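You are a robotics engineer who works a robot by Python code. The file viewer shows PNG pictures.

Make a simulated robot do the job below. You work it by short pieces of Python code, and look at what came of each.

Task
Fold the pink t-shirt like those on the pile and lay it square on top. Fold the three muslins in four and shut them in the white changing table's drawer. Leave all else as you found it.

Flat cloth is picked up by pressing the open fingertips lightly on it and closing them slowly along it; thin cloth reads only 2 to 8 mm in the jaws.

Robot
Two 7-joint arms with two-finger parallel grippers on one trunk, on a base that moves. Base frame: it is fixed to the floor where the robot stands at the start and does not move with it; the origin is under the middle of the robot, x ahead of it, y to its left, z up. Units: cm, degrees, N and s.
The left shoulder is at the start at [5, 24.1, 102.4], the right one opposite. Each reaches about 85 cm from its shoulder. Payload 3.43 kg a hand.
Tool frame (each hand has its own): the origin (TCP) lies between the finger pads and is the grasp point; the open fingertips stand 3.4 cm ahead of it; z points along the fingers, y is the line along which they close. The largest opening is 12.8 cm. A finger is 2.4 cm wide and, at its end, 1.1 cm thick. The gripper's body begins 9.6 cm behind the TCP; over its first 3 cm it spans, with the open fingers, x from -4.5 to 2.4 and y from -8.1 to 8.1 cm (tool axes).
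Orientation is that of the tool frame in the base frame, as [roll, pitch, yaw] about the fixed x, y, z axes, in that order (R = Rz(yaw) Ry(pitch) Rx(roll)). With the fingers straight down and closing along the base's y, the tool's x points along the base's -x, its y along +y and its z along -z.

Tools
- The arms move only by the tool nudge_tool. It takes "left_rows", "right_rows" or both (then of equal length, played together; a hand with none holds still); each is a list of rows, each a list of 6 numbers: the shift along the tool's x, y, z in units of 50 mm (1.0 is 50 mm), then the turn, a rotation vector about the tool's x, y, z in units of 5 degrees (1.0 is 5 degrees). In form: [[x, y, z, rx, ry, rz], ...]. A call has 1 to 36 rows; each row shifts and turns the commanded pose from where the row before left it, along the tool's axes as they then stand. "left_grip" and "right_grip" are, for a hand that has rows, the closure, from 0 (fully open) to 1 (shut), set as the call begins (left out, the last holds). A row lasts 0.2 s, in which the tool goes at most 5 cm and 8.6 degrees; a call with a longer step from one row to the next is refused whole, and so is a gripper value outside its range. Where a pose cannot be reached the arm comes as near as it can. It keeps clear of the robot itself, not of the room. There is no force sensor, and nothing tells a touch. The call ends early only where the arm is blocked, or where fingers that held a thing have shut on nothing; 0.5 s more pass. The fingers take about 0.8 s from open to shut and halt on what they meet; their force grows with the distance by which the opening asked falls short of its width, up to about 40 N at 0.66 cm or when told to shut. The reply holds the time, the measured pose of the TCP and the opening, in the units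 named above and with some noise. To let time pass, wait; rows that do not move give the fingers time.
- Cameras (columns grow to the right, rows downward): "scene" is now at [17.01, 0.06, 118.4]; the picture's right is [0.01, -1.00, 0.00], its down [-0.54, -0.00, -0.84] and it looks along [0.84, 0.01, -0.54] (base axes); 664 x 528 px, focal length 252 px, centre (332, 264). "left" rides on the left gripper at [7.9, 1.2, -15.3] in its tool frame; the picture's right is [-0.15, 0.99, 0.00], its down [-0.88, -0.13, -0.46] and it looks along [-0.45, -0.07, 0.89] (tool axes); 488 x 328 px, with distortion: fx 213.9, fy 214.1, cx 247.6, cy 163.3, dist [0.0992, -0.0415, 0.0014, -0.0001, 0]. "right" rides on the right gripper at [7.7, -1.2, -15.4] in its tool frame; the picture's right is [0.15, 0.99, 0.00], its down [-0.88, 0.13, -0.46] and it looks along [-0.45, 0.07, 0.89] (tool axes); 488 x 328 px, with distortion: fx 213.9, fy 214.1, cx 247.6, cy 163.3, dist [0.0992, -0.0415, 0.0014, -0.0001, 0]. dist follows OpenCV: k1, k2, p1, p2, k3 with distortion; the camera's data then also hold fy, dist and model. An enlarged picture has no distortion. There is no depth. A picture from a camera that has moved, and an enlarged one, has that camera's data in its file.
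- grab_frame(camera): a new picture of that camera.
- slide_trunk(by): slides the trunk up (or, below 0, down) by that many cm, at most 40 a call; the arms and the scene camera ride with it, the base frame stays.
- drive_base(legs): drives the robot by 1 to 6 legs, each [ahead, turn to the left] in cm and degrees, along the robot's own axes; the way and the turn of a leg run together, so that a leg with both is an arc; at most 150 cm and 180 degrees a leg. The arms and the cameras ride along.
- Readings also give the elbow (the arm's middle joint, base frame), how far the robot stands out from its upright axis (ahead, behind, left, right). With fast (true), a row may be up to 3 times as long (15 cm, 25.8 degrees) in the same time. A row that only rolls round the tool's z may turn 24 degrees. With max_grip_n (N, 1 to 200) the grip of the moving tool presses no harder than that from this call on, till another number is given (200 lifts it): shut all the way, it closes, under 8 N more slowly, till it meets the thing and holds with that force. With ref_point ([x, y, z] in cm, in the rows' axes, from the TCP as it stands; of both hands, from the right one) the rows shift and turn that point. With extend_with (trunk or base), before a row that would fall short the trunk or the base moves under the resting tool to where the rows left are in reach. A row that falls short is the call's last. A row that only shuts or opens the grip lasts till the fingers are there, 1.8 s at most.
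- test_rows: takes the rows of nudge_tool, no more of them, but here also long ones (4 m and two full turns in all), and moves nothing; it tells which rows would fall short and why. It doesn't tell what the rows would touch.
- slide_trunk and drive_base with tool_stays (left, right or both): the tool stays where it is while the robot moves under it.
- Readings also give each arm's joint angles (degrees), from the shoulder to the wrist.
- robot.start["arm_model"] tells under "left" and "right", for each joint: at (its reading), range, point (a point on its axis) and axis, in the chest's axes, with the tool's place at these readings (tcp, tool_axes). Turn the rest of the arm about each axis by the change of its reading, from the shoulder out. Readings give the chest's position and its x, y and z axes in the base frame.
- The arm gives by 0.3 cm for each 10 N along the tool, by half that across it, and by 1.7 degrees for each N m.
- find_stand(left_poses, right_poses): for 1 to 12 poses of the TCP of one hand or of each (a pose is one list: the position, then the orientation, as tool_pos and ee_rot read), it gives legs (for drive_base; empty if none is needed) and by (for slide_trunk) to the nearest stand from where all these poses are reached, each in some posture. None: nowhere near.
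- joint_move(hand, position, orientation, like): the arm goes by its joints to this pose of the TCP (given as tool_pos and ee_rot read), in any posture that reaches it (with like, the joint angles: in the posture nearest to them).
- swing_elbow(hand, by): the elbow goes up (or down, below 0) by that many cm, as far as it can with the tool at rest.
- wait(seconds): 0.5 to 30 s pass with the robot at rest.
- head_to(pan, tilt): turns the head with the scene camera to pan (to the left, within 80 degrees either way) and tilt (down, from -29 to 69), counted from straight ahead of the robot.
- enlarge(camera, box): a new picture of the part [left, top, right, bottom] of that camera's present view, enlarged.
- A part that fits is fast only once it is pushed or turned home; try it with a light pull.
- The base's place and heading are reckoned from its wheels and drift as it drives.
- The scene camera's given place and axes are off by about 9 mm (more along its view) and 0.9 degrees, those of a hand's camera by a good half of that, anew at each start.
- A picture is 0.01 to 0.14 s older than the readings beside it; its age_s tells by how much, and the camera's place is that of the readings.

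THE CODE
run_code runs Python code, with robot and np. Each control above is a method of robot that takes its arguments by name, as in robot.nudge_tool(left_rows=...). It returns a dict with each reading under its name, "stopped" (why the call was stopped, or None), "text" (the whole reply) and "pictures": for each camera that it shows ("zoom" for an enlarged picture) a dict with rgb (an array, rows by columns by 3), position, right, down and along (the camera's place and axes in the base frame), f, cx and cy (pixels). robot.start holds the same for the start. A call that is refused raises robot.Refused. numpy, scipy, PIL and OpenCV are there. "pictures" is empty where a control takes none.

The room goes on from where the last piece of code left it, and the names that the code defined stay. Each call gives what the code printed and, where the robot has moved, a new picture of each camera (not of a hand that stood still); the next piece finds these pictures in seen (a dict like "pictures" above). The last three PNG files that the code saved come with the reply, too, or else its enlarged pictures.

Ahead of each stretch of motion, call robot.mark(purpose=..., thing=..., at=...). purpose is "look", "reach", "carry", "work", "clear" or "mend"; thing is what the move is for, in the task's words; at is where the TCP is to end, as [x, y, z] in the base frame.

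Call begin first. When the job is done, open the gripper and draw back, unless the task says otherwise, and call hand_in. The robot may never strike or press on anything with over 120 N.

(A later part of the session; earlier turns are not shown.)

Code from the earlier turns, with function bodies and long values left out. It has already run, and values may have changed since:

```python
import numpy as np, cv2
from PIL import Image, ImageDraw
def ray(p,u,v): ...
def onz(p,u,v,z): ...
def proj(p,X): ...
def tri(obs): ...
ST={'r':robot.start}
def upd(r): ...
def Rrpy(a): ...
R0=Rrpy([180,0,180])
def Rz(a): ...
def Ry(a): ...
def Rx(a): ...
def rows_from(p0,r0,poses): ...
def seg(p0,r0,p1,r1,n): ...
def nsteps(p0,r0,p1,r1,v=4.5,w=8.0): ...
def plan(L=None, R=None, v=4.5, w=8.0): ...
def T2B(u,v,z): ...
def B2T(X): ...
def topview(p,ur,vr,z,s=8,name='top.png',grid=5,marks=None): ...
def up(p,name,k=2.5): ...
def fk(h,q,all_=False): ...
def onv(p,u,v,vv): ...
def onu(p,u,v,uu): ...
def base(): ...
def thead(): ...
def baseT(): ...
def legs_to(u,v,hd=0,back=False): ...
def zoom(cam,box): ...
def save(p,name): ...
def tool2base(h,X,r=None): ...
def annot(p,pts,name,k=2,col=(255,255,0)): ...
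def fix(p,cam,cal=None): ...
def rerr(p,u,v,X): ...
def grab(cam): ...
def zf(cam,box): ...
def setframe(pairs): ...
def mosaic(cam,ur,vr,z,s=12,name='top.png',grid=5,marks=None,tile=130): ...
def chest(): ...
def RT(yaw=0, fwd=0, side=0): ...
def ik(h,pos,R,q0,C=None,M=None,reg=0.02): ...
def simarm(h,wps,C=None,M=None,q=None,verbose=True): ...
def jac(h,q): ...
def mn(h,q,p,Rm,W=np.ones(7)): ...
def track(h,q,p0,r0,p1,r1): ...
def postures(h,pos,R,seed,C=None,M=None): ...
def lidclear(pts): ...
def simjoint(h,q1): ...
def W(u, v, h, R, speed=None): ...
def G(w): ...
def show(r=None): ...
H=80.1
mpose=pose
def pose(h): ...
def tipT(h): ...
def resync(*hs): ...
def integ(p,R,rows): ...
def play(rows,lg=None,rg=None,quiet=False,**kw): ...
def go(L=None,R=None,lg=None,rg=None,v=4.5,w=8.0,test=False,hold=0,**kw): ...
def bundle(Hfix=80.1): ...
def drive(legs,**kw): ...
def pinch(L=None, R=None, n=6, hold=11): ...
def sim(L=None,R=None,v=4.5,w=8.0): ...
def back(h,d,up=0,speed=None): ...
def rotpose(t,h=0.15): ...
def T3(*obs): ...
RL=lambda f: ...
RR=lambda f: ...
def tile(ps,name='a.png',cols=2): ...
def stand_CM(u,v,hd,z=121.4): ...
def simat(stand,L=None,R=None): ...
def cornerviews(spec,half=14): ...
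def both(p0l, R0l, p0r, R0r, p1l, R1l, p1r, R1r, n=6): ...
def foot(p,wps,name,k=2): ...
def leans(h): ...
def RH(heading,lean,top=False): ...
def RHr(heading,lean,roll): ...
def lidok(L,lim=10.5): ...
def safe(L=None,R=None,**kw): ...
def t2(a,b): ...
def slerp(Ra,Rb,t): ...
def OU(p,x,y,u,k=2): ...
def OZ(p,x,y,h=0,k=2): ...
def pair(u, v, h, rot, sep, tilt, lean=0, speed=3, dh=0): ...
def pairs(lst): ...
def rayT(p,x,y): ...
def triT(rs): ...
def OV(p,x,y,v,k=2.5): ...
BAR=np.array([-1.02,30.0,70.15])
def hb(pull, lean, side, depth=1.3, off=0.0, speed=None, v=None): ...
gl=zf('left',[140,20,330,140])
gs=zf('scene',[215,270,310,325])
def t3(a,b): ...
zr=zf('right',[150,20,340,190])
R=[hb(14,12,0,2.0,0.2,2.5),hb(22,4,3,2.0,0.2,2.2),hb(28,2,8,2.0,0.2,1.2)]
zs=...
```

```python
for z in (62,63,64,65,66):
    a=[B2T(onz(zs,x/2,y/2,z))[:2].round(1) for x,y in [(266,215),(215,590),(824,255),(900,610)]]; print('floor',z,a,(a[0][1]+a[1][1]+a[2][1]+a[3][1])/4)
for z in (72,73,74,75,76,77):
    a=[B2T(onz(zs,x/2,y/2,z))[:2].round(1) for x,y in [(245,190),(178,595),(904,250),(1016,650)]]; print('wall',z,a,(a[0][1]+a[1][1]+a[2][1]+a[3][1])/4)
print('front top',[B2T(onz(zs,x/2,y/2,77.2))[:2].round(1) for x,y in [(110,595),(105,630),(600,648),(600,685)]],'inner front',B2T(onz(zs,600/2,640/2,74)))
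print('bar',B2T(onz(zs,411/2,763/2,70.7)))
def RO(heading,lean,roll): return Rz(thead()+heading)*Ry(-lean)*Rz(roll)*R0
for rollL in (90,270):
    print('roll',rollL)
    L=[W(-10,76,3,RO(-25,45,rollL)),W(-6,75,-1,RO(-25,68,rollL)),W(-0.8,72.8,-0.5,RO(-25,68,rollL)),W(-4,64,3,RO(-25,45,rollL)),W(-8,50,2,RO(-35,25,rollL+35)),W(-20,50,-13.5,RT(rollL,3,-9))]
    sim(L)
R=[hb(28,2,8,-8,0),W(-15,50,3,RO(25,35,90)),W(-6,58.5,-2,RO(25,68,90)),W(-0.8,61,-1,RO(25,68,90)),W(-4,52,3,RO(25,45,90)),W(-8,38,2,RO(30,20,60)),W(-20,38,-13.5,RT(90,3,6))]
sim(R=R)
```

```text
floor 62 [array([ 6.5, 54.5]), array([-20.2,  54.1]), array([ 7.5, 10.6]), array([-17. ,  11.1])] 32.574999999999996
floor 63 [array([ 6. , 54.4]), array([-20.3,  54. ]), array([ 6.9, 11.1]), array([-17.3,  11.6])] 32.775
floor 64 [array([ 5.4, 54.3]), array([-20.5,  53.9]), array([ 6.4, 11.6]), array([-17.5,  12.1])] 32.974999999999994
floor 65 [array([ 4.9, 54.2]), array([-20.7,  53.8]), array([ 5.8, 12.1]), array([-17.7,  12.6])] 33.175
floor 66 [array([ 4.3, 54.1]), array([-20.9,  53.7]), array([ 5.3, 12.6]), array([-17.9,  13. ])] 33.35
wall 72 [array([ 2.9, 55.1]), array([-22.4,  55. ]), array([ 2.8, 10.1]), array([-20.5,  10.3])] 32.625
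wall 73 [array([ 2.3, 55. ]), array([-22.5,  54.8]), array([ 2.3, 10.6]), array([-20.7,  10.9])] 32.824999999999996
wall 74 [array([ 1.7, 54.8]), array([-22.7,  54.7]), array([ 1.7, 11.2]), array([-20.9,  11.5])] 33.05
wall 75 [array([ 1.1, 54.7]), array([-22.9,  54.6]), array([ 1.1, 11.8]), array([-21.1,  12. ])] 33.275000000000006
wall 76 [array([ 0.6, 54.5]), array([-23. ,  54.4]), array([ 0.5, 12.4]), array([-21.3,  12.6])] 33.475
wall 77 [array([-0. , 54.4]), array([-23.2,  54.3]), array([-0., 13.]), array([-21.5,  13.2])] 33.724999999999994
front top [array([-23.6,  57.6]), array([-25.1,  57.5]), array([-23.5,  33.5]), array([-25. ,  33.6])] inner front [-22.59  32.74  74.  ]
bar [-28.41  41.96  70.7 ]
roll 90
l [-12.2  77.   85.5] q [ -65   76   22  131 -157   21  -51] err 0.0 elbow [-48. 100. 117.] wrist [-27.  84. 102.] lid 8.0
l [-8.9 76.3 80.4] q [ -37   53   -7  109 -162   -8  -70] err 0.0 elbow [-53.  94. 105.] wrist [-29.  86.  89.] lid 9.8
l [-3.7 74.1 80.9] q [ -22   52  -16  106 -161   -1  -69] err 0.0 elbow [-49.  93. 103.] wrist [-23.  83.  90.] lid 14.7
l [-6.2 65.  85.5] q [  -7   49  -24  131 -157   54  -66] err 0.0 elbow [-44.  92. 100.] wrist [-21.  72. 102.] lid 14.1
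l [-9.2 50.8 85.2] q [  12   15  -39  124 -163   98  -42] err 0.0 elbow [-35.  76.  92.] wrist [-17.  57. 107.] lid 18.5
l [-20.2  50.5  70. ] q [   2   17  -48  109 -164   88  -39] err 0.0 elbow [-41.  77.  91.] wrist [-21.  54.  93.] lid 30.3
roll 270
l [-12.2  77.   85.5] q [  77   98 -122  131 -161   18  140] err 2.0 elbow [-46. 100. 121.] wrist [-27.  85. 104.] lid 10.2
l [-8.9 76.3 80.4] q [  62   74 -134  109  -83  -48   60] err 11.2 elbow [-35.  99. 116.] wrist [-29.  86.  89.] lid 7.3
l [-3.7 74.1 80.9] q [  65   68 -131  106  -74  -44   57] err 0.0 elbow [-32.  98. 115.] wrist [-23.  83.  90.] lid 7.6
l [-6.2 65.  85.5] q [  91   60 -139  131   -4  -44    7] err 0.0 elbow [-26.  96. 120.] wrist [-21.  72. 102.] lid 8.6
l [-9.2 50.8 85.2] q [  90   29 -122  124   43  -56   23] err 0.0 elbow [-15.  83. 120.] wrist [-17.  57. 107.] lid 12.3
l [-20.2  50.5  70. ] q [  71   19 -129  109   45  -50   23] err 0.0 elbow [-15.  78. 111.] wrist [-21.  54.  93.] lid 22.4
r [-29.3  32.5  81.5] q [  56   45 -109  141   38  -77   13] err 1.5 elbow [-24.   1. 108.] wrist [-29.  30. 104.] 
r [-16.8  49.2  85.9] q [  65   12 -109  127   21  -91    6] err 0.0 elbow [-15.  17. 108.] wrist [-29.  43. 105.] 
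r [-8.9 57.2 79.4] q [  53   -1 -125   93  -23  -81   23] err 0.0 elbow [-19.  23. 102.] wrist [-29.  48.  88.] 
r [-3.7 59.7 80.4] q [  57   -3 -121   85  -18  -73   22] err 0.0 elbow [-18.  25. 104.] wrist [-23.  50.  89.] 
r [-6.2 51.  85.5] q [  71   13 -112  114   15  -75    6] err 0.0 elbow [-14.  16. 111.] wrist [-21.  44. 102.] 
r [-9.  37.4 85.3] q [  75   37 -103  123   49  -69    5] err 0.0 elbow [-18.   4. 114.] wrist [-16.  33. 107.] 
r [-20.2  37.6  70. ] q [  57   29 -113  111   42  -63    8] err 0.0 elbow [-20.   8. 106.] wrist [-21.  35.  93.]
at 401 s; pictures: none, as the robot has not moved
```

```python
def simq(h,q,wps,start=None,pr=True):
    C,M=chest(); q=np.array(q,float); cur=start or wps[0][:2]; out=[]
    for it in range(6): q,e=mn(h,q,M.T@(cur[0]-C),M.T@cur[1].as_matrix())
    q0=q.copy(); tot=99; E=e
    for wp in wps:
        mc=99;me=0
        for p,r in seg(*cur,wp[0],wp[1],max(1,nsteps(*cur,wp[0],wp[1],2.5,6))):
            q,e=mn(h,q,M.T@(p-C),M.T@r.as_matrix()); pts=fk(h,q,True)[2]@M.T+C; me=max(me,e)
            if h=='left': mc=min(mc,lidclear(pts[[1,3,5]]))
        cur=wp[:2]; tot=min(tot,mc); E=max(E,me)
        if pr: print(h[0],B2T(wp[0]).round(1),'q',q.round().astype(int),'err %.1f'%me,'elbow',B2T(pts[3]).round(),'wrist',B2T(pts[5]).round(),'lid %.1f'%mc)
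    return q0,tot,E
Lp=[W(-7,74,2,RO(-10,52,270)),W(-4,73.8,-2,RO(-10,60,270)),W(-0.6,73.3,0.1,RO(-10,60,270)),W(-3,64,3,RO(-15,45,275)),W(-7,50,3,RT(270,20,-9)),W(-19,49,-13.5,RT(270,3,-8))]
for q in ([60,50,-125,115,-10,-60,10],[40,30,-110,115,-10,-70,0],[10,20,-70,115,-20,-80,0],[-20,25,-30,115,-10,-60,40]):
    print(q); simq('left',q,Lp)
```

```text
[60, 50, -125, 115, -10, -60, 10]
l [-9.6 74.5 84.2] q [  66   79 -125  132  -28  -48   17] err 0.0 elbow [-37. 100. 117.] wrist [-28.  78.  99.] lid 9.0
l [-6.9 74.3 79.8] q [  57   68 -124  118  -46  -54   35] err 0.0 elbow [-33.  98. 114.] wrist [-27.  78.  92.] lid 7.5
l [-3.5 73.8 81.9] q [  63   68 -122  118  -38  -50   30] err 0.0 elbow [-32.  98. 114.] wrist [-24.  77.  94.] lid 7.8
l [-5.3 64.6 85.5] q [  76   59 -122  131    1  -57   10] err 0.0 elbow [-26.  95. 116.] wrist [-21.  69. 102.] lid 8.0
l [-8.1 50.5 86.3] q [  82   29 -109  121   49  -68   11] err 0.0 elbow [-15.  83. 117.] wrist [-16.  54. 108.] lid 10.6
l [-19.2  49.5  70. ] q [  62   22 -117  106   46  -58   12] err 0.0 elbow [-17.  79. 107.] wrist [-20.  53.  93.] lid 21.5
[40, 30, -110, 115, -10, -70, 0]
l [-9.6 74.5 84.2] q [  46   81 -103  132  -27  -46   12] err 0.0 elbow [-38. 100. 116.] wrist [-28.  78.  99.] lid 8.0
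l [-6.9 74.3 79.8] q [  39   71 -103  118  -46  -49   28] err 0.0 elbow [-36.  98. 112.] wrist [-27.  78.  92.] lid 6.4
l [-3.5 73.8 81.9] q [  45   71 -101  118  -37  -46   23] err 0.0 elbow [-35.  98. 113.] wrist [-24.  77.  94.] lid 6.5
l [-5.3 64.6 85.5] q [  58   62 -101  131    4  -57   -2] err 0.0 elbow [-29.  96. 113.] wrist [-21.  69. 102.] lid 6.9
l [-8.1 50.5 86.3] q [ 66  32 -92 121  44 -79   1] err 0.0 elbow [-18.  84. 110.] wrist [-16.  54. 108.] lid 9.1
l [-19.2  49.5  70. ] q [  49   26 -102  106   41  -67    1] err 0.0 elbow [-22.  81. 102.] wrist [-20.  53.  93.] lid 20.0
[10, 20, -70, 115, -20, -80, 0]
l [-9.6 74.5 84.2] q [  8  80 -63 132 -23 -44   4] err 0.0 elbow [-41. 100. 115.] wrist [-28.  78.  99.] lid 6.6
l [-6.9 74.3 79.8] q [  4  69 -62 118 -44 -40  16] err 0.0 elbow [-41.  98. 109.] wrist [-27.  78.  92.] lid 5.6
l [-3.5 73.8 81.9] q [ 10  69 -62 118 -33 -39   8] err 0.0 elbow [-40.  98. 109.] wrist [-24.  77.  94.] lid 6.3
l [-5.3 64.6 85.5] q [ 28  61 -67 131   7 -59 -19] err 0.0 elbow [-35.  96. 107.] wrist [-21.  69. 102.] lid 6.5
l [-8.1 50.5 86.3] q [ 41  28 -66 121  33 -93 -17] err 0.0 elbow [-24.  82. 101.] wrist [-16.  54. 108.] lid 10.9
l [-19.2  49.5  70. ] q [ 26  26 -75 106  31 -80 -17] err 0.0 elbow [-30.  81.  96.] wrist [-20.  53.  93.] lid 23.9
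[-20, 25, -30, 115, -10, -60, 40]
l [-9.6 74.5 84.2] q [-13  77 -40 132 -20 -42  -4] err 0.0 elbow [-43.  99. 113.] wrist [-28.  78.  99.] lid 6.3
l [-6.9 74.3 79.8] q [-15  63 -38 118 -40 -33   3] err 0.0 elbow [-45.  96. 106.] wrist [-27.  78.  92.] lid 6.4
l [-3.5 73.8 81.9] q [ -6  63 -41 118 -28 -34  -5] err 0.0 elbow [-43.  97. 106.] wrist [-24.  77.  94.] lid 8.5
l [-5.3 64.6 85.5] q [ 15  57 -52 131   8 -60 -28] err 0.0 elbow [-37.  95. 104.] wrist [-21.  69. 102.] lid 8.1
l [-8.1 50.5 86.3] q [ 31  23 -56 121  27 -98 -26] err 0.0 elbow [-27.  80.  97.] wrist [-16.  54. 108.] lid 13.4
l [-19.2  49.5  70. ] q [ 16  23 -64 106  25 -84 -25] err 0.0 elbow [-34.  80.  94.] wrist [-20.  53.  93.] lid 27.1
at 401 s; pictures: none, as the robot has not moved
```

```python
def mkL(lean,hd): return [W(-7,73.5,2.5,RO(hd,lean-5,270)),W(-4,73.4,-1.5,RO(hd,lean,270)),W(-0.6,73.3,0.1,RO(hd,lean,270)),W(-3,64,3,RO(hd,min(lean,42),272)),W(-7,50,3,RT(270,20,-9)),W(-19,49,-13.5,RT(270,3,-8))]
def jpath(h,q0,q1,n=10):
    C,M=chest()
    for t in np.linspace(0,1,n+1):
        q=np.array(q0)*(1-t)+np.array(q1)*t; tc,Rt,pts=fk(h,q,True); pts=pts@M.T+C; tip=M@(tc+Rt@[0,0,3.4])+C
        print(round(t,1),'tip',(B2T(tip)-[0,0,H]).round(),'wrist',B2T(pts[5]).round(),'elbow',B2T(pts[3]).round(),'lid %.1f'%lidclear(pts[[1,3,5]]))
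qn=np.array(ST['r']['left_joint angles'],float)
for lean,hd,q in [(50,0,[-40,15,10,125,-10,-40,0]),(45,0,[100,50,-146,125,10,-60,10]),(40,5,[100,50,-146,125,10,-60,10])]:
    print(lean,hd); q0,_,_=simq('left',q,mkL(lean,hd)); jpath('left',qn,q0,6)
```

```text
50 0
l [-9.4 73.5 85. ] q [-22  52 -17 137   2 -60 -37] err 0.0 elbow [-49.  93. 103.] wrist [-26.  74. 102.] lid 14.8
l [-6.6 73.4 80.8] q [-20  45 -20 125  -8 -49 -37] err 0.0 elbow [-49.  91. 100.] wrist [-25.  73.  96.] lid 16.0
l [-3.2 73.3 82.4] q [-12  45 -22 123  -2 -53 -40] err 0.0 elbow [-46.  91.  99.] wrist [-21.  73.  98.] lid 17.7
l [-5.3 64.  85.6] q [  0  31 -33 131  -2 -80 -44] err 0.0 elbow [-41.  84.  94.] wrist [-21.  64. 103.] lid 18.7
l [-8.1 50.5 86.3] q [  15    9  -39  121   11 -105  -46] err 0.0 elbow [-33.  73.  92.] wrist [-16.  54. 108.] lid 26.2
l [-19.2  49.5  70. ] q [  0  11 -44 106  11 -91 -44] err 0.0 elbow [-42.  74.  91.] wrist [-20.  53.  93.] lid 32.4
0.0 tip [-4. 66.  6.] wrist [ -4.  66. 113.] elbow [-20.  90. 123.] lid 16.7
0.2 tip [-12.  47.   8.] wrist [ -8.  64. 109.] elbow [-21.  90. 115.] lid 13.5
0.3 tip [-12.  38.  18.] wrist [-11.  64. 106.] elbow [-24.  91. 109.] lid 13.3
0.5 tip [-5. 40. 25.] wrist [-15.  65. 104.] elbow [-29.  91. 104.] lid 13.8
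0.7 tip [ 2. 49. 23.] wrist [-18.  67. 103.] elbow [-36.  92. 101.] lid 14.5
0.8 tip [ 2. 62. 13.] wrist [-22.  70. 102.] elbow [-42.  93. 101.] lid 14.3
1.0 tip [-7. 74.  2.] wrist [-26.  74. 102.] elbow [-49.  93. 103.] lid 14.8
45 0
l [-9.2 73.5 85.2] q [  96   65 -146  137    2  -60   19] err 0.0 elbow [-29.  97. 121.] wrist [-24.  74. 103.] lid 10.8
l [-6.4 73.4 81. ] q [  85   58 -143  126   -9  -60   29] err 0.0 elbow [-26.  95. 118.] wrist [-23.  73.  98.] lid 9.8
l [-3.  73.3 82.6] q [  89   57 -141  124   -2  -57   26] err 0.0 elbow [-25.  95. 120.] wrist [-20.  73.  99.] lid 10.4
l [-5.3 64.  85.6] q [  88   42 -133  131   13  -73   29] err 0.0 elbow [-19.  89. 119.] wrist [-21.  64. 103.] lid 11.8
l [-8.1 50.5 86.3] q [  92   25 -120  121   52  -60   18] err 0.0 elbow [-14.  81. 121.] wrist [-16.  54. 108.] lid 17.1
l [-19.2  49.5  70. ] q [  70   17 -127  106   48  -51   20] err 0.0 elbow [-15.  77. 110.] wrist [-20.  53.  93.] lid 24.7
0.0 tip [-4. 66.  6.] wrist [ -4.  66. 113.] elbow [-20.  90. 123.] lid 16.7
0.2 tip [-9. 57.  6.] wrist [ -7.  68. 111.] elbow [-21.  91. 123.] lid 15.5
0.3 tip [-11.  51.   9.] wrist [-10.  69. 108.] elbow [-22.  93. 122.] lid 14.3
0.5 tip [-8. 49. 11.] wrist [-13.  71. 106.] elbow [-24.  94. 122.] lid 13.2
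0.7 tip [-4. 53. 11.] wrist [-17.  72. 105.] elbow [-25.  95. 122.] lid 12.1
0.8 tip [-2. 62.  7.] wrist [-21.  73. 104.] elbow [-27.  96. 122.] lid 11.3
1.0 tip [-7. 74.  2.] wrist [-24.  74. 103.] elbow [-29.  97. 121.] lid 10.8
40 5
l [-8.9 73.3 85.4] q [  99   61 -145  136   15  -62   20] err 0.0 elbow [-27.  96. 122.] wrist [-22.  72. 105.] lid 12.1
l [-6.2 73.2 81.2] q [  88   55 -142  126    4  -62   29] err 0.0 elbow [-24.  94. 119.] wrist [-21.  72.  99.] lid 11.4
l [-2.8 73.1 82.8] q [  93   53 -141  123   11  -58   25] err 0.0 elbow [-23.  94. 121.] wrist [-18.  72. 101.] lid 12.0
l [-5.2 63.8 85.7] q [  90   39 -132  130   20  -75   33] err 0.0 elbow [-18.  88. 120.] wrist [-20.  62. 104.] lid 13.4
l [-8.1 50.5 86.3] q [  93   25 -120  121   52  -60   19] err 0.0 elbow [-14.  81. 122.] wrist [-16.  54. 108.] lid 18.6
l [-19.2  49.5  70. ] q [  71   17 -128  106   48  -51   20] err 0.0 elbow [-15.  77. 110.] wrist [-20.  53.  93.] lid 25.0
0.0 tip [-4. 66.  6.] wrist [ -4.  66. 113.] elbow [-20.  90. 123.] lid 16.7
0.2 tip [-10.  56.   6.] wrist [ -7.  67. 111.] elbow [-21.  91. 123.] lid 15.8
0.3 tip [-11.  49.  10.] wrist [-10.  68. 109.] elbow [-22.  92. 123.] lid 15.0
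0.5 tip [-7. 47. 13.] wrist [-13.  70. 107.] elbow [-23.  93. 123.] lid 14.2
0.7 tip [-2. 52. 12.] wrist [-16.  71. 106.] elbow [-24.  94. 123.] lid 13.5
0.8 tip [-1. 61.  8.] wrist [-19.  71. 105.] elbow [-26.  95. 123.] lid 12.7
1.0 tip [-7. 74.  2.] wrist [-22.  72. 105.] elbow [-27.  96. 122.] lid 12.1
at 401 s; pictures: none, as the robot has not moved
```

```python
def LW(u,v,h,R_,wd,speed=None):
    # waypoint given by the lower (near) fingertip's pad edge
    y=R_.apply([0,1,0]); y=y if y[2]>0 else -y
    c=T2B(u,v,H+h)+y*wd/2; t=B2T(c); return W(t[0],t[1],t[2]-H,R_,speed)
for lean,side in [(35,0),(40,0),(35,5),(35,-5)]:
    print(lean,side); Rl_=RT(90,lean,side)
    Lp=[W(-6,70,7,RT(135,12,0)),LW(-7,73.3,-2,Rl_,8.5),LW(-0.5,73.3,-4.3,Rl_,8.5),LW(-0.5,73.3,-0.3,Rl_,0),W(-3,64,3,RT(90,28,side)),W(-7,50,3,RT(90,20,side)),W(-19,49,-13.5,RT(90,3,side))]
    sim(Lp)
```

```text
35 0
l [-6.7 70.  90.4] q [  99   58 -118  124 -109   66   25] err 0.0 elbow [-25.  95. 123.] wrist [-12.  70. 114.] lid 13.6
l [-5.5 73.3 83.3] q [  89   63 -133  127 -163   54    8] err 0.0 elbow [-28.  96. 120.] wrist [-19.  73. 103.] lid 10.0
l [ 1.  73.3 81. ] q [  88   54 -131  113 -157   46    7] err 0.0 elbow [-24.  94. 119.] wrist [-13.  73. 100.] lid 10.4
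l [-2.5 73.3 82.6] q [  89   59 -132  121 -160   51    8] err 0.0 elbow [-26.  95. 120.] wrist [-16.  73. 102.] lid 10.7
l [-4.6 64.  86.1] q [  93   44 -125  126 -141   64   10] err 0.0 elbow [-20.  90. 122.] wrist [-16.  64. 107.] lid 11.6
l [-8.2 50.  86.3] q [  89   18 -115  117 -123   73   18] err 0.0 elbow [-13.  78. 120.] wrist [-16.  50. 108.] lid 17.6
l [-19.2  49.   70. ] q [  68   12 -123  103 -127   62   18] err 0.0 elbow [-15.  74. 109.] wrist [-20.  49.  94.] lid 27.8
40 0
l [-6.7 70.  90.4] q [  99   58 -118  124 -109   66   25] err 0.0 elbow [-25.  95. 123.] wrist [-12.  70. 114.] lid 13.6
l [-5.9 73.3 83.4] q [ -13   46  -13  129 -164   67  -50] err 2.8 elbow [-46.  91. 100.] wrist [-21.  75. 102.] lid 6.6
l [ 0.6 73.3 81.1] q [  23   57  -54  115 -164   58  -28] err 2.7 elbow [-35.  95. 105.] wrist [-15.  73.  99.] lid 10.3
l [-2.7 73.3 82.4] q [  10   60  -41  122 -164   61  -30] err 2.1 elbow [-39.  96. 105.] wrist [-18.  75. 101.] lid 9.4
l [-4.6 64.  86.1] q [  25   41  -47  126 -156   91  -34] err 0.0 elbow [-32.  89. 100.] wrist [-16.  64. 107.] lid 11.8
l [-8.2 50.  86.3] q [  32   15  -58  117 -161  109  -26] err 0.0 elbow [-26.  76.  96.] wrist [-16.  50. 108.] lid 20.5
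l [-19.2  49.   70. ] q [  17   16  -65  103 -161   94  -24] err 0.0 elbow [-33.  76.  93.] wrist [-20.  49.  94.] lid 30.7
35 5
l [-6.7 70.  90.4] q [  99   58 -118  124 -109   66   25] err 0.0 elbow [-25.  95. 123.] wrist [-12.  70. 114.] lid 13.6
l [-5.5 73.  83.3] q [  89   57 -134  128 -162   63   13] err 0.0 elbow [-25.  95. 120.] wrist [-19.  71. 103.] lid 11.2
l [ 1. 73. 81.] q [  88   50 -131  113 -156   54   10] err 0.0 elbow [-22.  92. 119.] wrist [-12.  71. 100.] lid 11.8
l [-2.4 73.  82.6] q [  89   54 -133  121 -158   59   11] err 0.0 elbow [-24.  94. 120.] wrist [-16.  71. 102.] lid 12.0
l [-4.6 63.7 86.1] q [  93   39 -125  125 -138   70   13] err 0.0 elbow [-18.  88. 122.] wrist [-16.  62. 107.] lid 13.0
l [-8.2 49.7 86.3] q [  88   14 -114  113 -121   79   18] err 0.0 elbow [-12.  75. 120.] wrist [-16.  48. 108.] lid 19.8
l [-19.2  48.7  70. ] q [  67    8 -123   99 -123   67   17] err 0.0 elbow [-15.  72. 109.] wrist [-20.  47.  93.] lid 30.1
35 -5
l [-6.7 70.  90.4] q [  99   58 -118  124 -109   66   25] err 0.0 elbow [-25.  95. 123.] wrist [-12.  70. 114.] lid 13.6
l [-5.5 73.6 83.3] q [  88   68 -132  126 -163   46    4] err 0.0 elbow [-30.  98. 120.] wrist [-19.  76. 103.] lid 9.8
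l [ 1.  73.6 81. ] q [  87   58 -130  112 -157   39    4] err 0.0 elbow [-25.  95. 119.] wrist [-12.  76. 100.] lid 9.7
l [-2.4 73.6 82.6] q [  88   64 -131  120 -160   43    3] err 0.0 elbow [-28.  97. 120.] wrist [-16.  76. 102.] lid 9.9
l [-4.6 64.3 86.1] q [  93   49 -126  126 -142   57    7] err 0.0 elbow [-22.  92. 121.] wrist [-16.  66. 107.] lid 10.4
l [-8.2 50.3 86.3] q [  89   23 -116  119 -127   67   17] err 0.0 elbow [-14.  80. 120.] wrist [-16.  52. 108.] lid 15.7
l [-19.2  49.3  70. ] q [  68   16 -124  105 -130   57   18] err 0.0 elbow [-15.  76. 109.] wrist [-20.  51.  93.] lid 25.5
at 401 s; pictures: none, as the robot has not moved
```

```python
RLg=RT(270,42,0); RRg=RT(90,50,18)
wp=W(-6.5,72,5,RT(270,36,2))
Lp=[wp,LW(-6,73.3,-2.5,RLg,8.5),LW(-0.5,73.3,-4.0,RLg,8.5),LW(-0.5,73.3,-0.3,RLg,8.5),LW(-0.5,73.3,-0.3,RLg,0),W(-3,64,3,RT(270,35,0)),W(-7,50,3,RT(270,20,0)),W(-19,49,-13.5,RT(270,3,0))]
q0,_,_=simq('left',[104,55,-146,130,20,-60,20],Lp); jpath('left',qn,q0,8)
robot.mark(purpose='reach',thing='green muslin',at=wp[0].tolist())
try:
    r=upd(robot.joint_move(hand='left',position=wp[0].tolist(),orientation=wp[1].as_euler('xyz',degrees=True).tolist(),like=q0.tolist())); resync('left'); show(r)
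except robot.Refused as e: print('refused',e)
```

```text
l [-8.5 71.9 87.8] q [ 105   59 -146  139   18  -63   17] err 0.0 elbow [-26.  95. 124.] wrist [-22.  71. 107.] lid 13.8
l [-5.1 73.3 83. ] q [  93   58 -145  127    1  -57   25] err 0.0 elbow [-25.  95. 121.] wrist [-21.  73. 101.] lid 11.5
l [ 0.4 73.3 81.5] q [  92   51 -142  116    6  -50   26] err 0.0 elbow [-23.  93. 121.] wrist [-15.  73.  99.] lid 12.1
l [ 0.4 73.3 85.2] q [ 100   54 -143  121   12  -50   21] err 0.0 elbow [-24.  94. 123.] wrist [-15.  73. 103.] lid 13.5
l [-2.8 73.3 82.3] q [  93   55 -144  123    3  -54   26] err 0.0 elbow [-24.  94. 121.] wrist [-19.  73. 100.] lid 12.2
l [-5.  64.  85.9] q [  97   40 -136  129   26  -65   25] err 0.0 elbow [-18.  88. 123.] wrist [-18.  64. 105.] lid 13.2
l [-8.2 50.  86.3] q [  95   15 -121  117   59  -67   21] err 0.0 elbow [-13.  76. 123.] wrist [-16.  50. 108.] lid 20.2
l [-19.2  49.   70. ] q [  73    8 -129  103   56  -57   22] err 0.0 elbow [-14.  73. 111.] wrist [-20.  49.  94.] lid 30.1
0.0 tip [-4. 66.  6.] wrist [ -4.  66. 113.] elbow [-20.  90. 123.] lid 16.7
0.1 tip [-9. 58.  6.] wrist [ -6.  67. 112.] elbow [-20.  91. 123.] lid 16.3
0.2 tip [-11.  51.   9.] wrist [ -8.  67. 111.] elbow [-21.  91. 123.] lid 15.9
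0.4 tip [-10.  47.  12.] wrist [-10.  68. 110.] elbow [-22.  92. 124.] lid 15.6
0.5 tip [-7. 46. 15.] wrist [-13.  69. 109.] elbow [-23.  93. 124.] lid 15.1
0.6 tip [-4. 49. 15.] wrist [-15.  69. 108.] elbow [-23.  93. 124.] lid 14.8
0.8 tip [-1. 55. 12.] wrist [-17.  70. 107.] elbow [-24.  94. 124.] lid 14.5
0.9 tip [-2. 63.  9.] wrist [-20.  71. 107.] elbow [-25.  95. 124.] lid 14.2
1.0 tip [-7. 72.  5.] wrist [-22.  71. 107.] elbow [-26.  95. 124.] lid 13.8
t 404.6 stopped None
  left tip [-6.5  71.99  4.97] w 9.52 q [  97   63 -138  139   18  -65   11] elbow [-28.  97. 122.]
  right tip [-28.49  33.1  -11.8 ] w 1.6 q [  51   42 -117  127   26  -66   14] elbow [-25.   2. 106.]
at 405 s; pictures: scene, left
```

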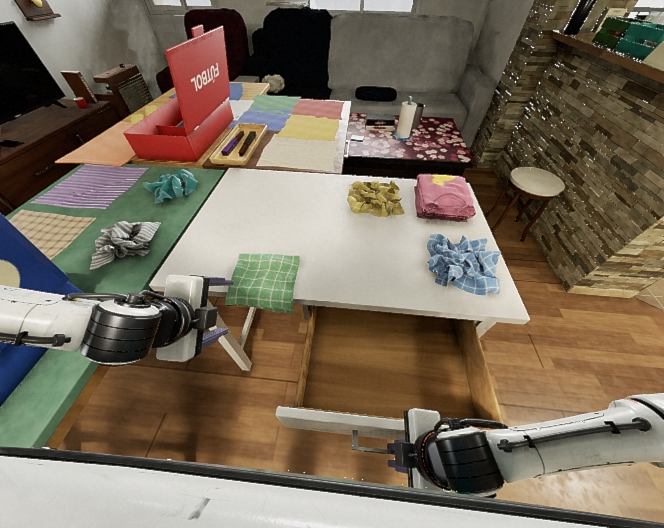

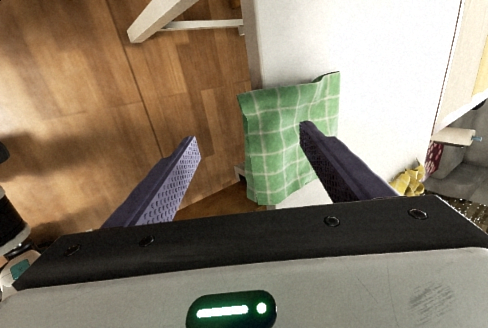

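```python
RLg=RT(270,42,4); RRg=RT(90,50,20)
Rp=[W(-28.3,33,-11.6,RT(90,2,8),0.5),W(-28.3,32.5,-8,RT(90,1,6),2),W(-28.2,34,-1.5,RT(90,-1,0),3),W(-20,42,3,RT(90,10,6),4),W(-10,55,4,RT(90,38,15),4),LW(-6,60.5,-2.0,RRg,8.5,2.5)]
Lp=[W(-6.5,72,5,RT(270,36,2))]*4+[W(-5.5,72.6,3,RT(270,39,3)),LW(-6,73.3,-2.5,RLg,8.5)]
R2=[LW(-0.8,62.3,-5.0,RRg,8.5),LW(-0.8,62.3,-0.3,RRg,0),W(-3,53,3,RT(90,40,20)),W(-7,38,3,RT(90,22,20)),W(-19,38,-13.5,RT(90,3,20))]
L2=[LW(-0.5,73.3,-4.0,RLg,8.5),LW(-0.5,73.3,-0.3,RLg,0),W(-3,64,3,RT(270,35,4)),W(-7,49,3,RT(270,20,4)),W(-19,49,-13.5,RT(270,3,4))]
sim(Lp[-2:]+L2,Rp+R2); go(Lp,Rp,test=True); go(Lp+L2,Rp+R2,test=True,v=10,w=16)
zl=zf('left',[200,60,360,220]); up(zl,'a.png',2.5)
```

```text
l [-7.6 72.4 85.7] q [  92   61 -138  135   10  -66   16] err 0.0 elbow [-27.  96. 121.] wrist [-22.  71. 104.] lid 10.7
l [-5.1 73.1 83. ] q [  87   57 -137  128    5  -64   21] err 0.0 elbow [-25.  95. 119.] wrist [-21.  71. 100.] lid 10.6
l [ 0.4 73.1 81.5] q [  87   51 -134  116   10  -57   20] err 0.0 elbow [-23.  93. 119.] wrist [-15.  71.  99.] lid 11.2
l [-2.8 73.1 82.3] q [  87   55 -136  123    7  -61   21] err 0.0 elbow [-24.  94. 119.] wrist [-19.  71. 100.] lid 11.3
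l [-4.9 63.8 85.9] q [  90   40 -127  128   29  -73   20] err 0.0 elbow [-18.  88. 120.] wrist [-18.  62. 105.] lid 12.2
l [-8.2 48.8 86.3] q [  87   13 -113  113   59  -79   18] err 0.0 elbow [-12.  75. 119.] wrist [-16.  47. 108.] lid 18.9
l [-19.2  48.8  70. ] q [  67    9 -122  100   55  -67   17] err 0.0 elbow [-15.  73. 108.] wrist [-20.  47.  93.] lid 30.1
r [-28.4  32.5  71.9] q [  52   43 -117  127   28  -65   13] err 0.0 elbow [-24.   2. 106.] wrist [-29.  29.  95.] 
r [-28.4  32.1  75.5] q [  56   43 -115  133   34  -71   14] err 0.0 elbow [-24.   1. 107.] wrist [-29.  30.  99.] 
r [-28.1  34.   82. ] q [  62   35 -108  139   51  -86   19] err 0.0 elbow [-19.   5. 109.] wrist [-28.  34. 106.] 
r [-20.6  41.6  86.4] q [  68   24 -100  133   51  -88   20] err 0.0 elbow [-16.  10. 110.] wrist [-25.  39. 110.] 
r [-12.   54.1  86.7] q [  67    5 -108  116   21  -87   25] err 0.0 elbow [-14.  21. 109.] wrist [-26.  48. 105.] 
r [-5.7 59.3 83.4] q [  65   -1 -114   97    5  -75   26] err 0.0 elbow [-15.  24. 107.] wrist [-23.  51.  98.] 
r [-0.5 61.1 80.4] q [  63   -5 -114   82    6  -63   25] err 0.0 elbow [-16.  26. 107.] wrist [-18.  53.  95.] 
r [-3.2 61.1 81.9] q [  64   -4 -113   88    6  -69   25] err 0.0 elbow [-16.  25. 107.] wrist [-20.  53.  96.] 
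r [-5.1 51.8 85.5] q [  72   14 -110  111   18  -69   22] err 0.0 elbow [-14.  15. 111.] wrist [-19.  44. 103.] 
r [-8.2 36.8 86.1] q [  83   44 -115  126   41  -51    7] err 0.0 elbow [-19.   1. 118.] wrist [-16.  29. 107.] 
r [-19.2  36.8  69.8] q [  63   37 -122  111   40  -38    8] err 0.0 elbow [-20.   4. 109.] wrist [-20.  29.  92.] 
18 rows: right hand would fall short: row 7 (row 7: the arm would meet the robot's body; short by 0.4 cm and 0.0 degrees; another posture of the arm reaches the last pose; with extend_with the robot looks for a place from which the rows are in reach)
26 rows: right hand would fall short: row 7 (row 7: the arm would meet the robot's body; short by 0.4 cm and 0.0 degrees; another posture of the arm reaches the last pose; with extend_with the robot looks for a place from which the rows are in reach)
at 405 s; pictures: scene, a.png
```

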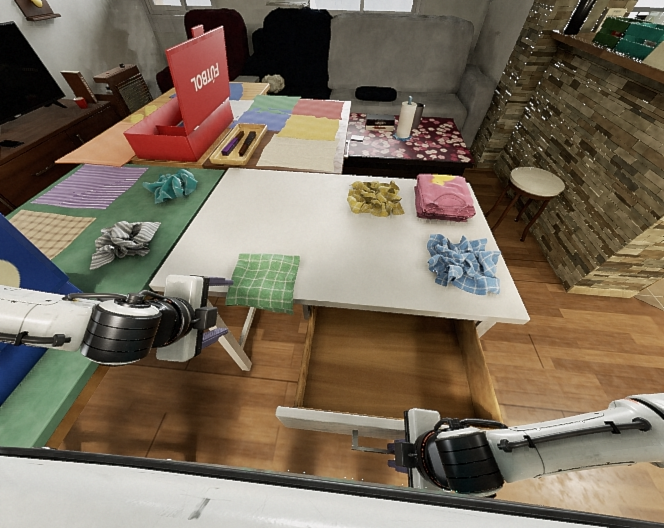

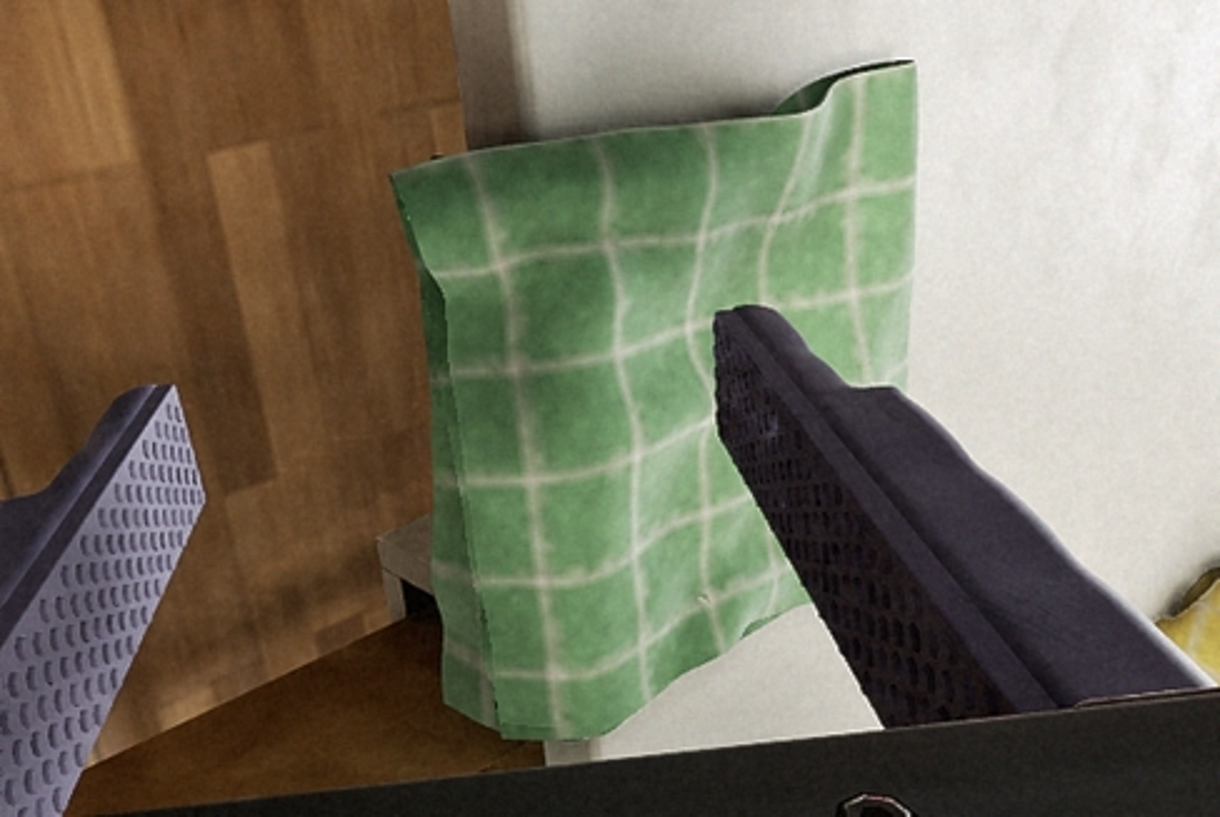

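```python
def t3(a,b): return T3((zl,a[0]/2.5,a[1]/2.5),(gs,b[0]/2,b[1]/2))
print('L3',t3((443,705),(1098,770)),t3((442,643),(985,742)),t3((436,580),(825,728)),t3((432,482),(668,690)))
Rp=[W(-28.3,33,-11.6,RT(90,2,8),0.5),W(-28.3,31.5,-8,RT(90,1,10),2),W(-28.0,29.5,-1.8,RT(90,-2,14),3),W(-20,36,3,RT(90,2,14),4),W(-10,53,4,RT(90,36,16),4),LW(-6,60.5,-2.0,RRg,8.5,2.5)]
go(Lp,Rp,test=True); go(Lp+L2,Rp+R2,test=True,v=10,w=16)
```

```text
L3 (array([-2.29, 58.67, -4.58]), 0.09) (array([-1.99, 60.84, -4.48]), 0.09) (array([-2.48, 63.58, -3.49]), 0.04) (array([-2.13, 66.57, -3.33]), 0.08)
20 rows: every row is in reach
28 rows: every row is in reach
at 405 s; pictures: scene
```

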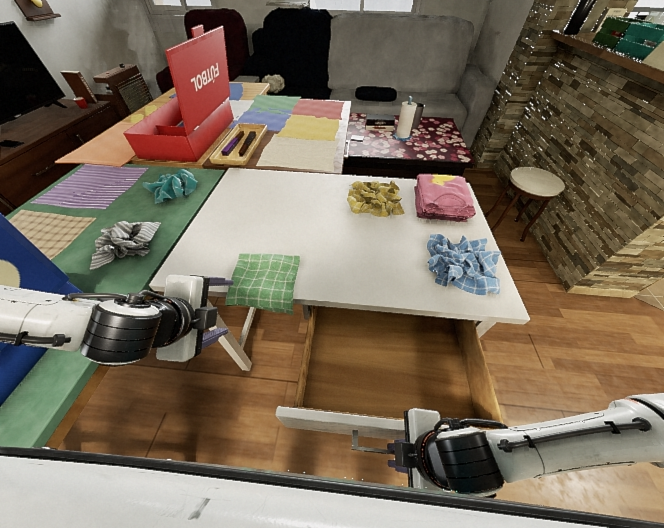

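```python
robot.mark(purpose='clear',thing='drawer',at=Rp[2][0].tolist())
go(R=Rp[:3],rg=G(1.9),max_grip_n=200)
wl,wr=8.8,10.0
L=[W(-6.5,72,5,RT(270,36,2)),W(-5.5,72.6,3,RT(270,39,3)),LW(-6,73.3,-2.8,RLg,wl),LW(-3.6,73.3,-4.0,RLg,wl,1.5)]
R=[W(-20,36,4,RT(90,2,14),4),W(-10,53,5,RT(90,36,16),4),LW(-6,61,-3.5,RRg,wr,3),LW(-3.6,62.3,-5.5,RRg,wr,1.5)]
if safe(L,R):
    robot.mark(purpose='reach',thing='green muslin',at=R[-1][0].tolist())
    go(L,R,lg=G(wl),rg=G(wr))
    zl=zf('left',[150,50,350,200]); zr=zf('right',[150,50,350,200]); up(zl,'a.png',2); up(zr,'b.png',2)
```

```text
t 406.4 stopped None
  left tip [-6.55 71.97  4.99] w 9.52 q [  97   63 -137  139   19  -65   11] elbow [-28.  96. 122.]
  right tip [-28.1   29.5   -1.77] w 1.92 q [  66   62 -115  143   46  -60    0] elbow [-28.  -5. 114.]
15 rows: every row is in reach
t 409.9 stopped None
  left tip [-0.25 73.27 -1.08] w 8.8 q [  75   59 -122  121    7  -61   12] elbow [-26.  95. 116.]
  right tip [-0.43 62.32 -1.72] w 10.0 q [  63   -5 -115   85    6  -67   27] elbow [-16.  26. 107.]
at 410 s; pictures: scene, right, left, a.png, b.png
```

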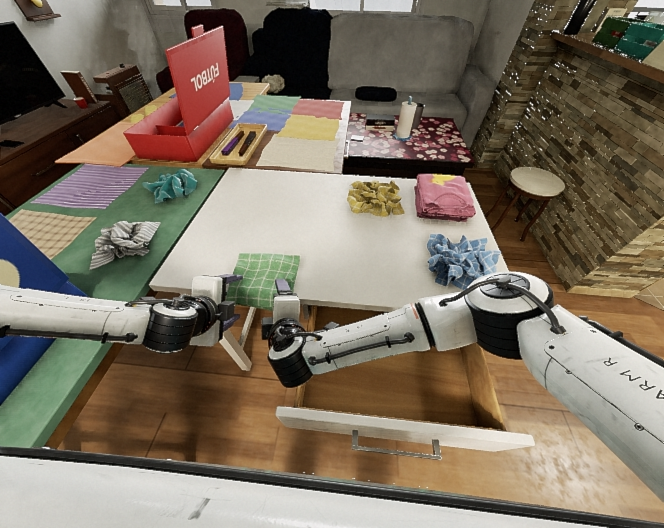

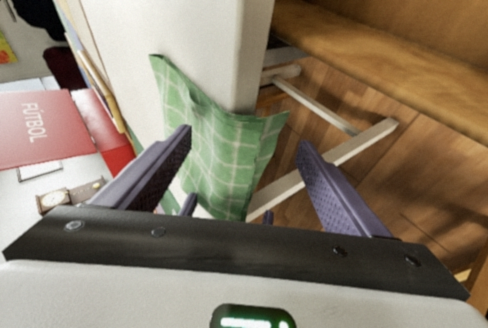

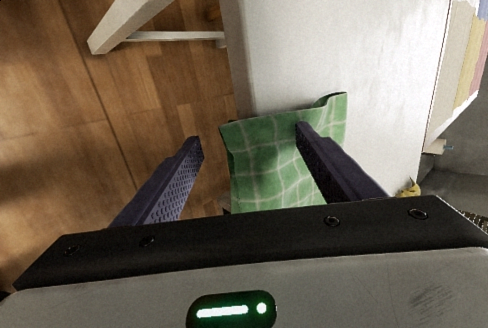

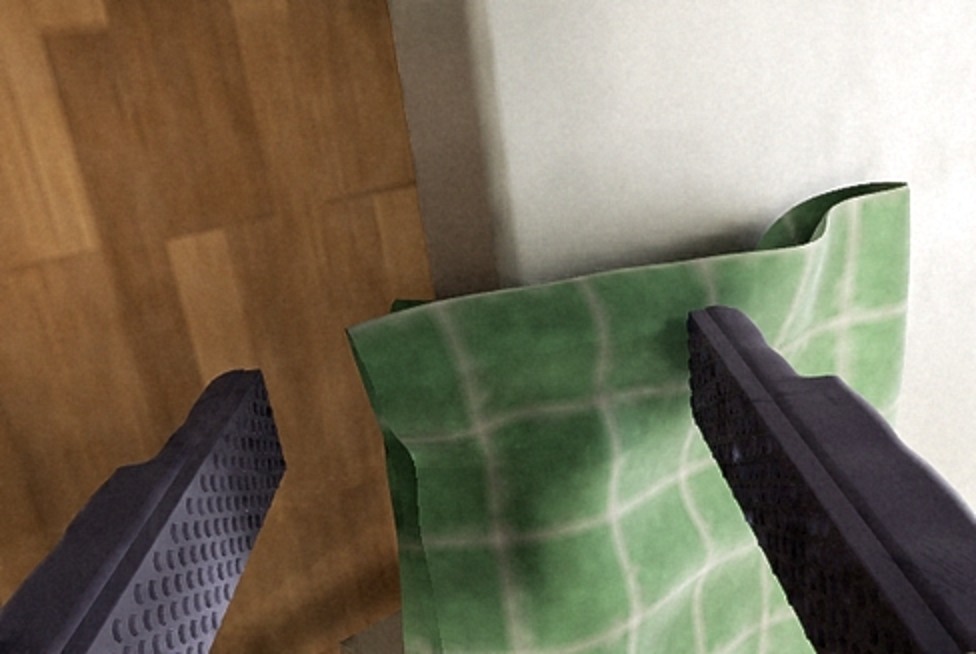

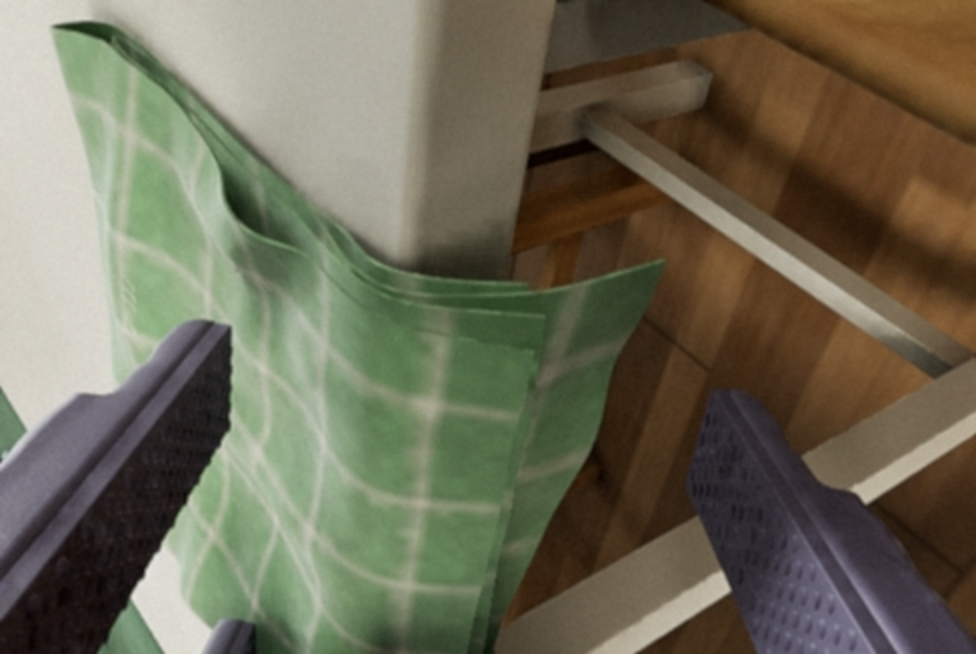

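```python
L=[LW(-0.7,73.2,-4.6,RLg,wl,1.5),LW(-0.6,73.2,-3.8,RLg,wl),LW(-0.6,73.2,-2.9,RLg,wl),LW(-0.6,73.2,-2.0,RLg,wl),LW(-0.55,73.2,-0.9,RLg,wl)]
R=[LW(-1.0,62.4,-6.1,RRg,wr,1.5),LW(-1.9,62.4,-4.6,RRg,wr,1.0),LW(-2.7,62.4,-3.1,RRg,wr,1.0),LW(-0.9,62.4,-2.6,RRg,wr,1.0),LW(-0.8,62.4,-1.0,RRg,wr,1.0)]
sim(L)
robot.mark(purpose='reach',thing='green muslin',at=R[-1][0].tolist())
go(L,R)
zl=zf('left',[130,70,310,210]); zr=zf('right',[210,70,390,210]); up(zl,'a.png',2); up(zr,'b.png',2)
pts=fk('left',np.array(ST['r']['left_joint angles'],float),True)[2]@chest()[1].T+chest()[0]; print('lid',lidclear(pts[[1,3,5]]))
```

```text
l [ 0.3 73.  81. ] q [  76   56 -121  116   10  -58   12] err 0.0 elbow [-25.  94. 116.] wrist [-15.  71.  98.] lid 9.4
l [ 0.4 73.  81.8] q [  77   56 -121  117   11  -58   11] err 0.0 elbow [-25.  94. 116.] wrist [-15.  71.  99.] lid 9.8
l [ 0.4 73.  82.7] q [  78   57 -121  118   12  -59   10] err 0.0 elbow [-25.  94. 117.] wrist [-15.  71. 100.] lid 9.8
l [ 0.4 73.  83.6] q [  79   58 -121  119   13  -59    9] err 0.0 elbow [-25.  95. 117.] wrist [-15.  71. 101.] lid 9.7
l [ 0.5 73.  84.7] q [  81   58 -121  121   15  -60    7] err 0.0 elbow [-26.  95. 118.] wrist [-15.  71. 102.] lid 9.7
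t 412.2 stopped None
  left tip [ 2.76 73.15  2.06] w 8.8 q [  80   59 -120  120   15  -60    6] elbow [-26.  95. 118.]
  right tip [ 2.34 62.35  2.8 ] w 10.0 q [  70   -4 -112   88   12  -66   23] elbow [-14.  25. 110.]
lid 9.559587594812333
at 412 s; pictures: scene, right, left, a.png, b.png
```

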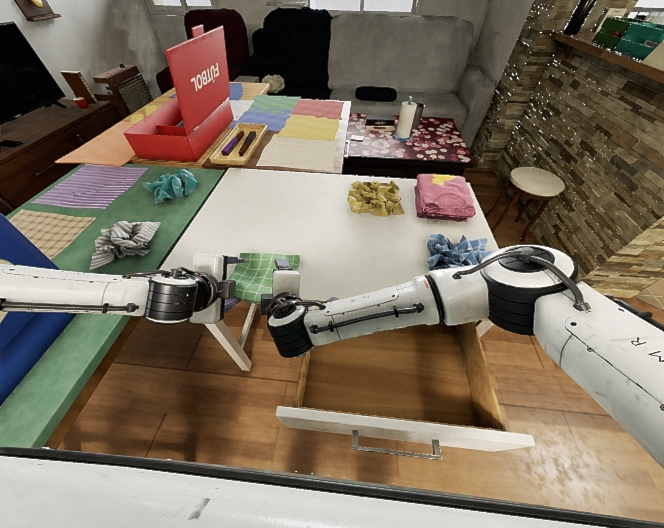

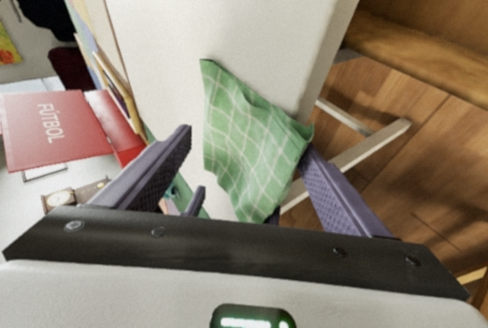

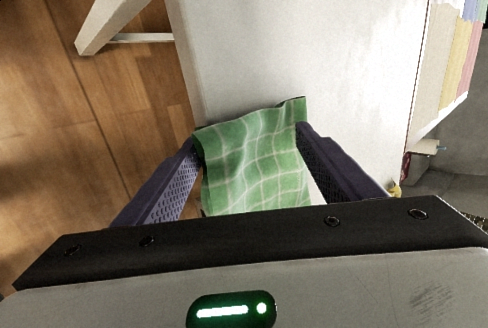

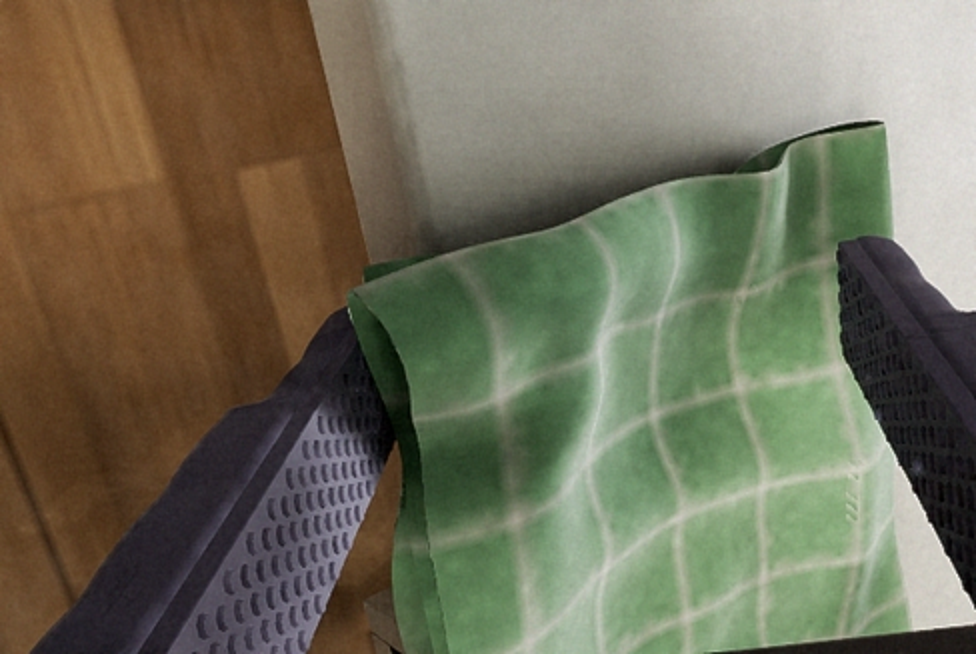

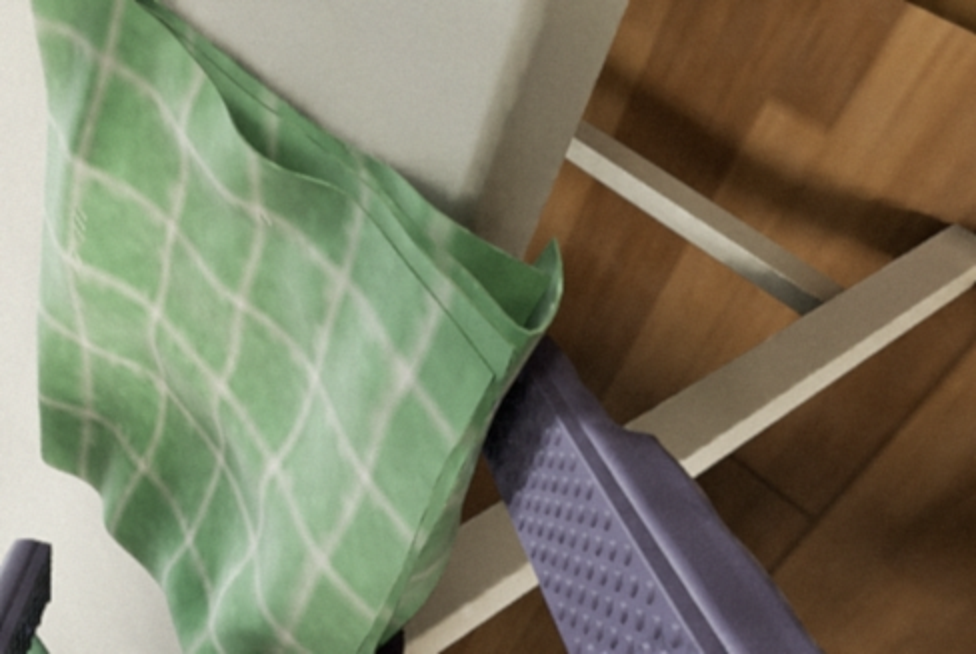

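```python
def pads(p,h,name,k=2.5,wd=None):
    I=Image.fromarray(p['rgb']).resize((int(p['rgb'].shape[1]*k),int(p['rgb'].shape[0]*k)),Image.BICUBIC); d=ImageDraw.Draw(I)
    P,R_=mpose(h); w=wd or ST['r'][h+'_gripper_width']
    for s in (-1,1):
        for z,c in ((3.4,(255,0,0)),(2.4,(255,255,0)),(1.4,(0,255,255))):
            d.line([tuple(q) for q in proj(p,[P+R_.apply([x,s*w/2,z]) for x in (-1.2,1.2)])*k],fill=c,width=1)
    if name: I.save(name)
    return I
zl=zf('left',[160,105,250,195]); zr=zf('right',[265,105,345,200]); pads(zl,'left','a.png'); pads(zr,'right','b.png')
zs=zf('scene',[210,245,310,320]); up(zs,'c.png',1.5)
```

```text
at 412 s; pictures: a.png, b.png, c.png
```

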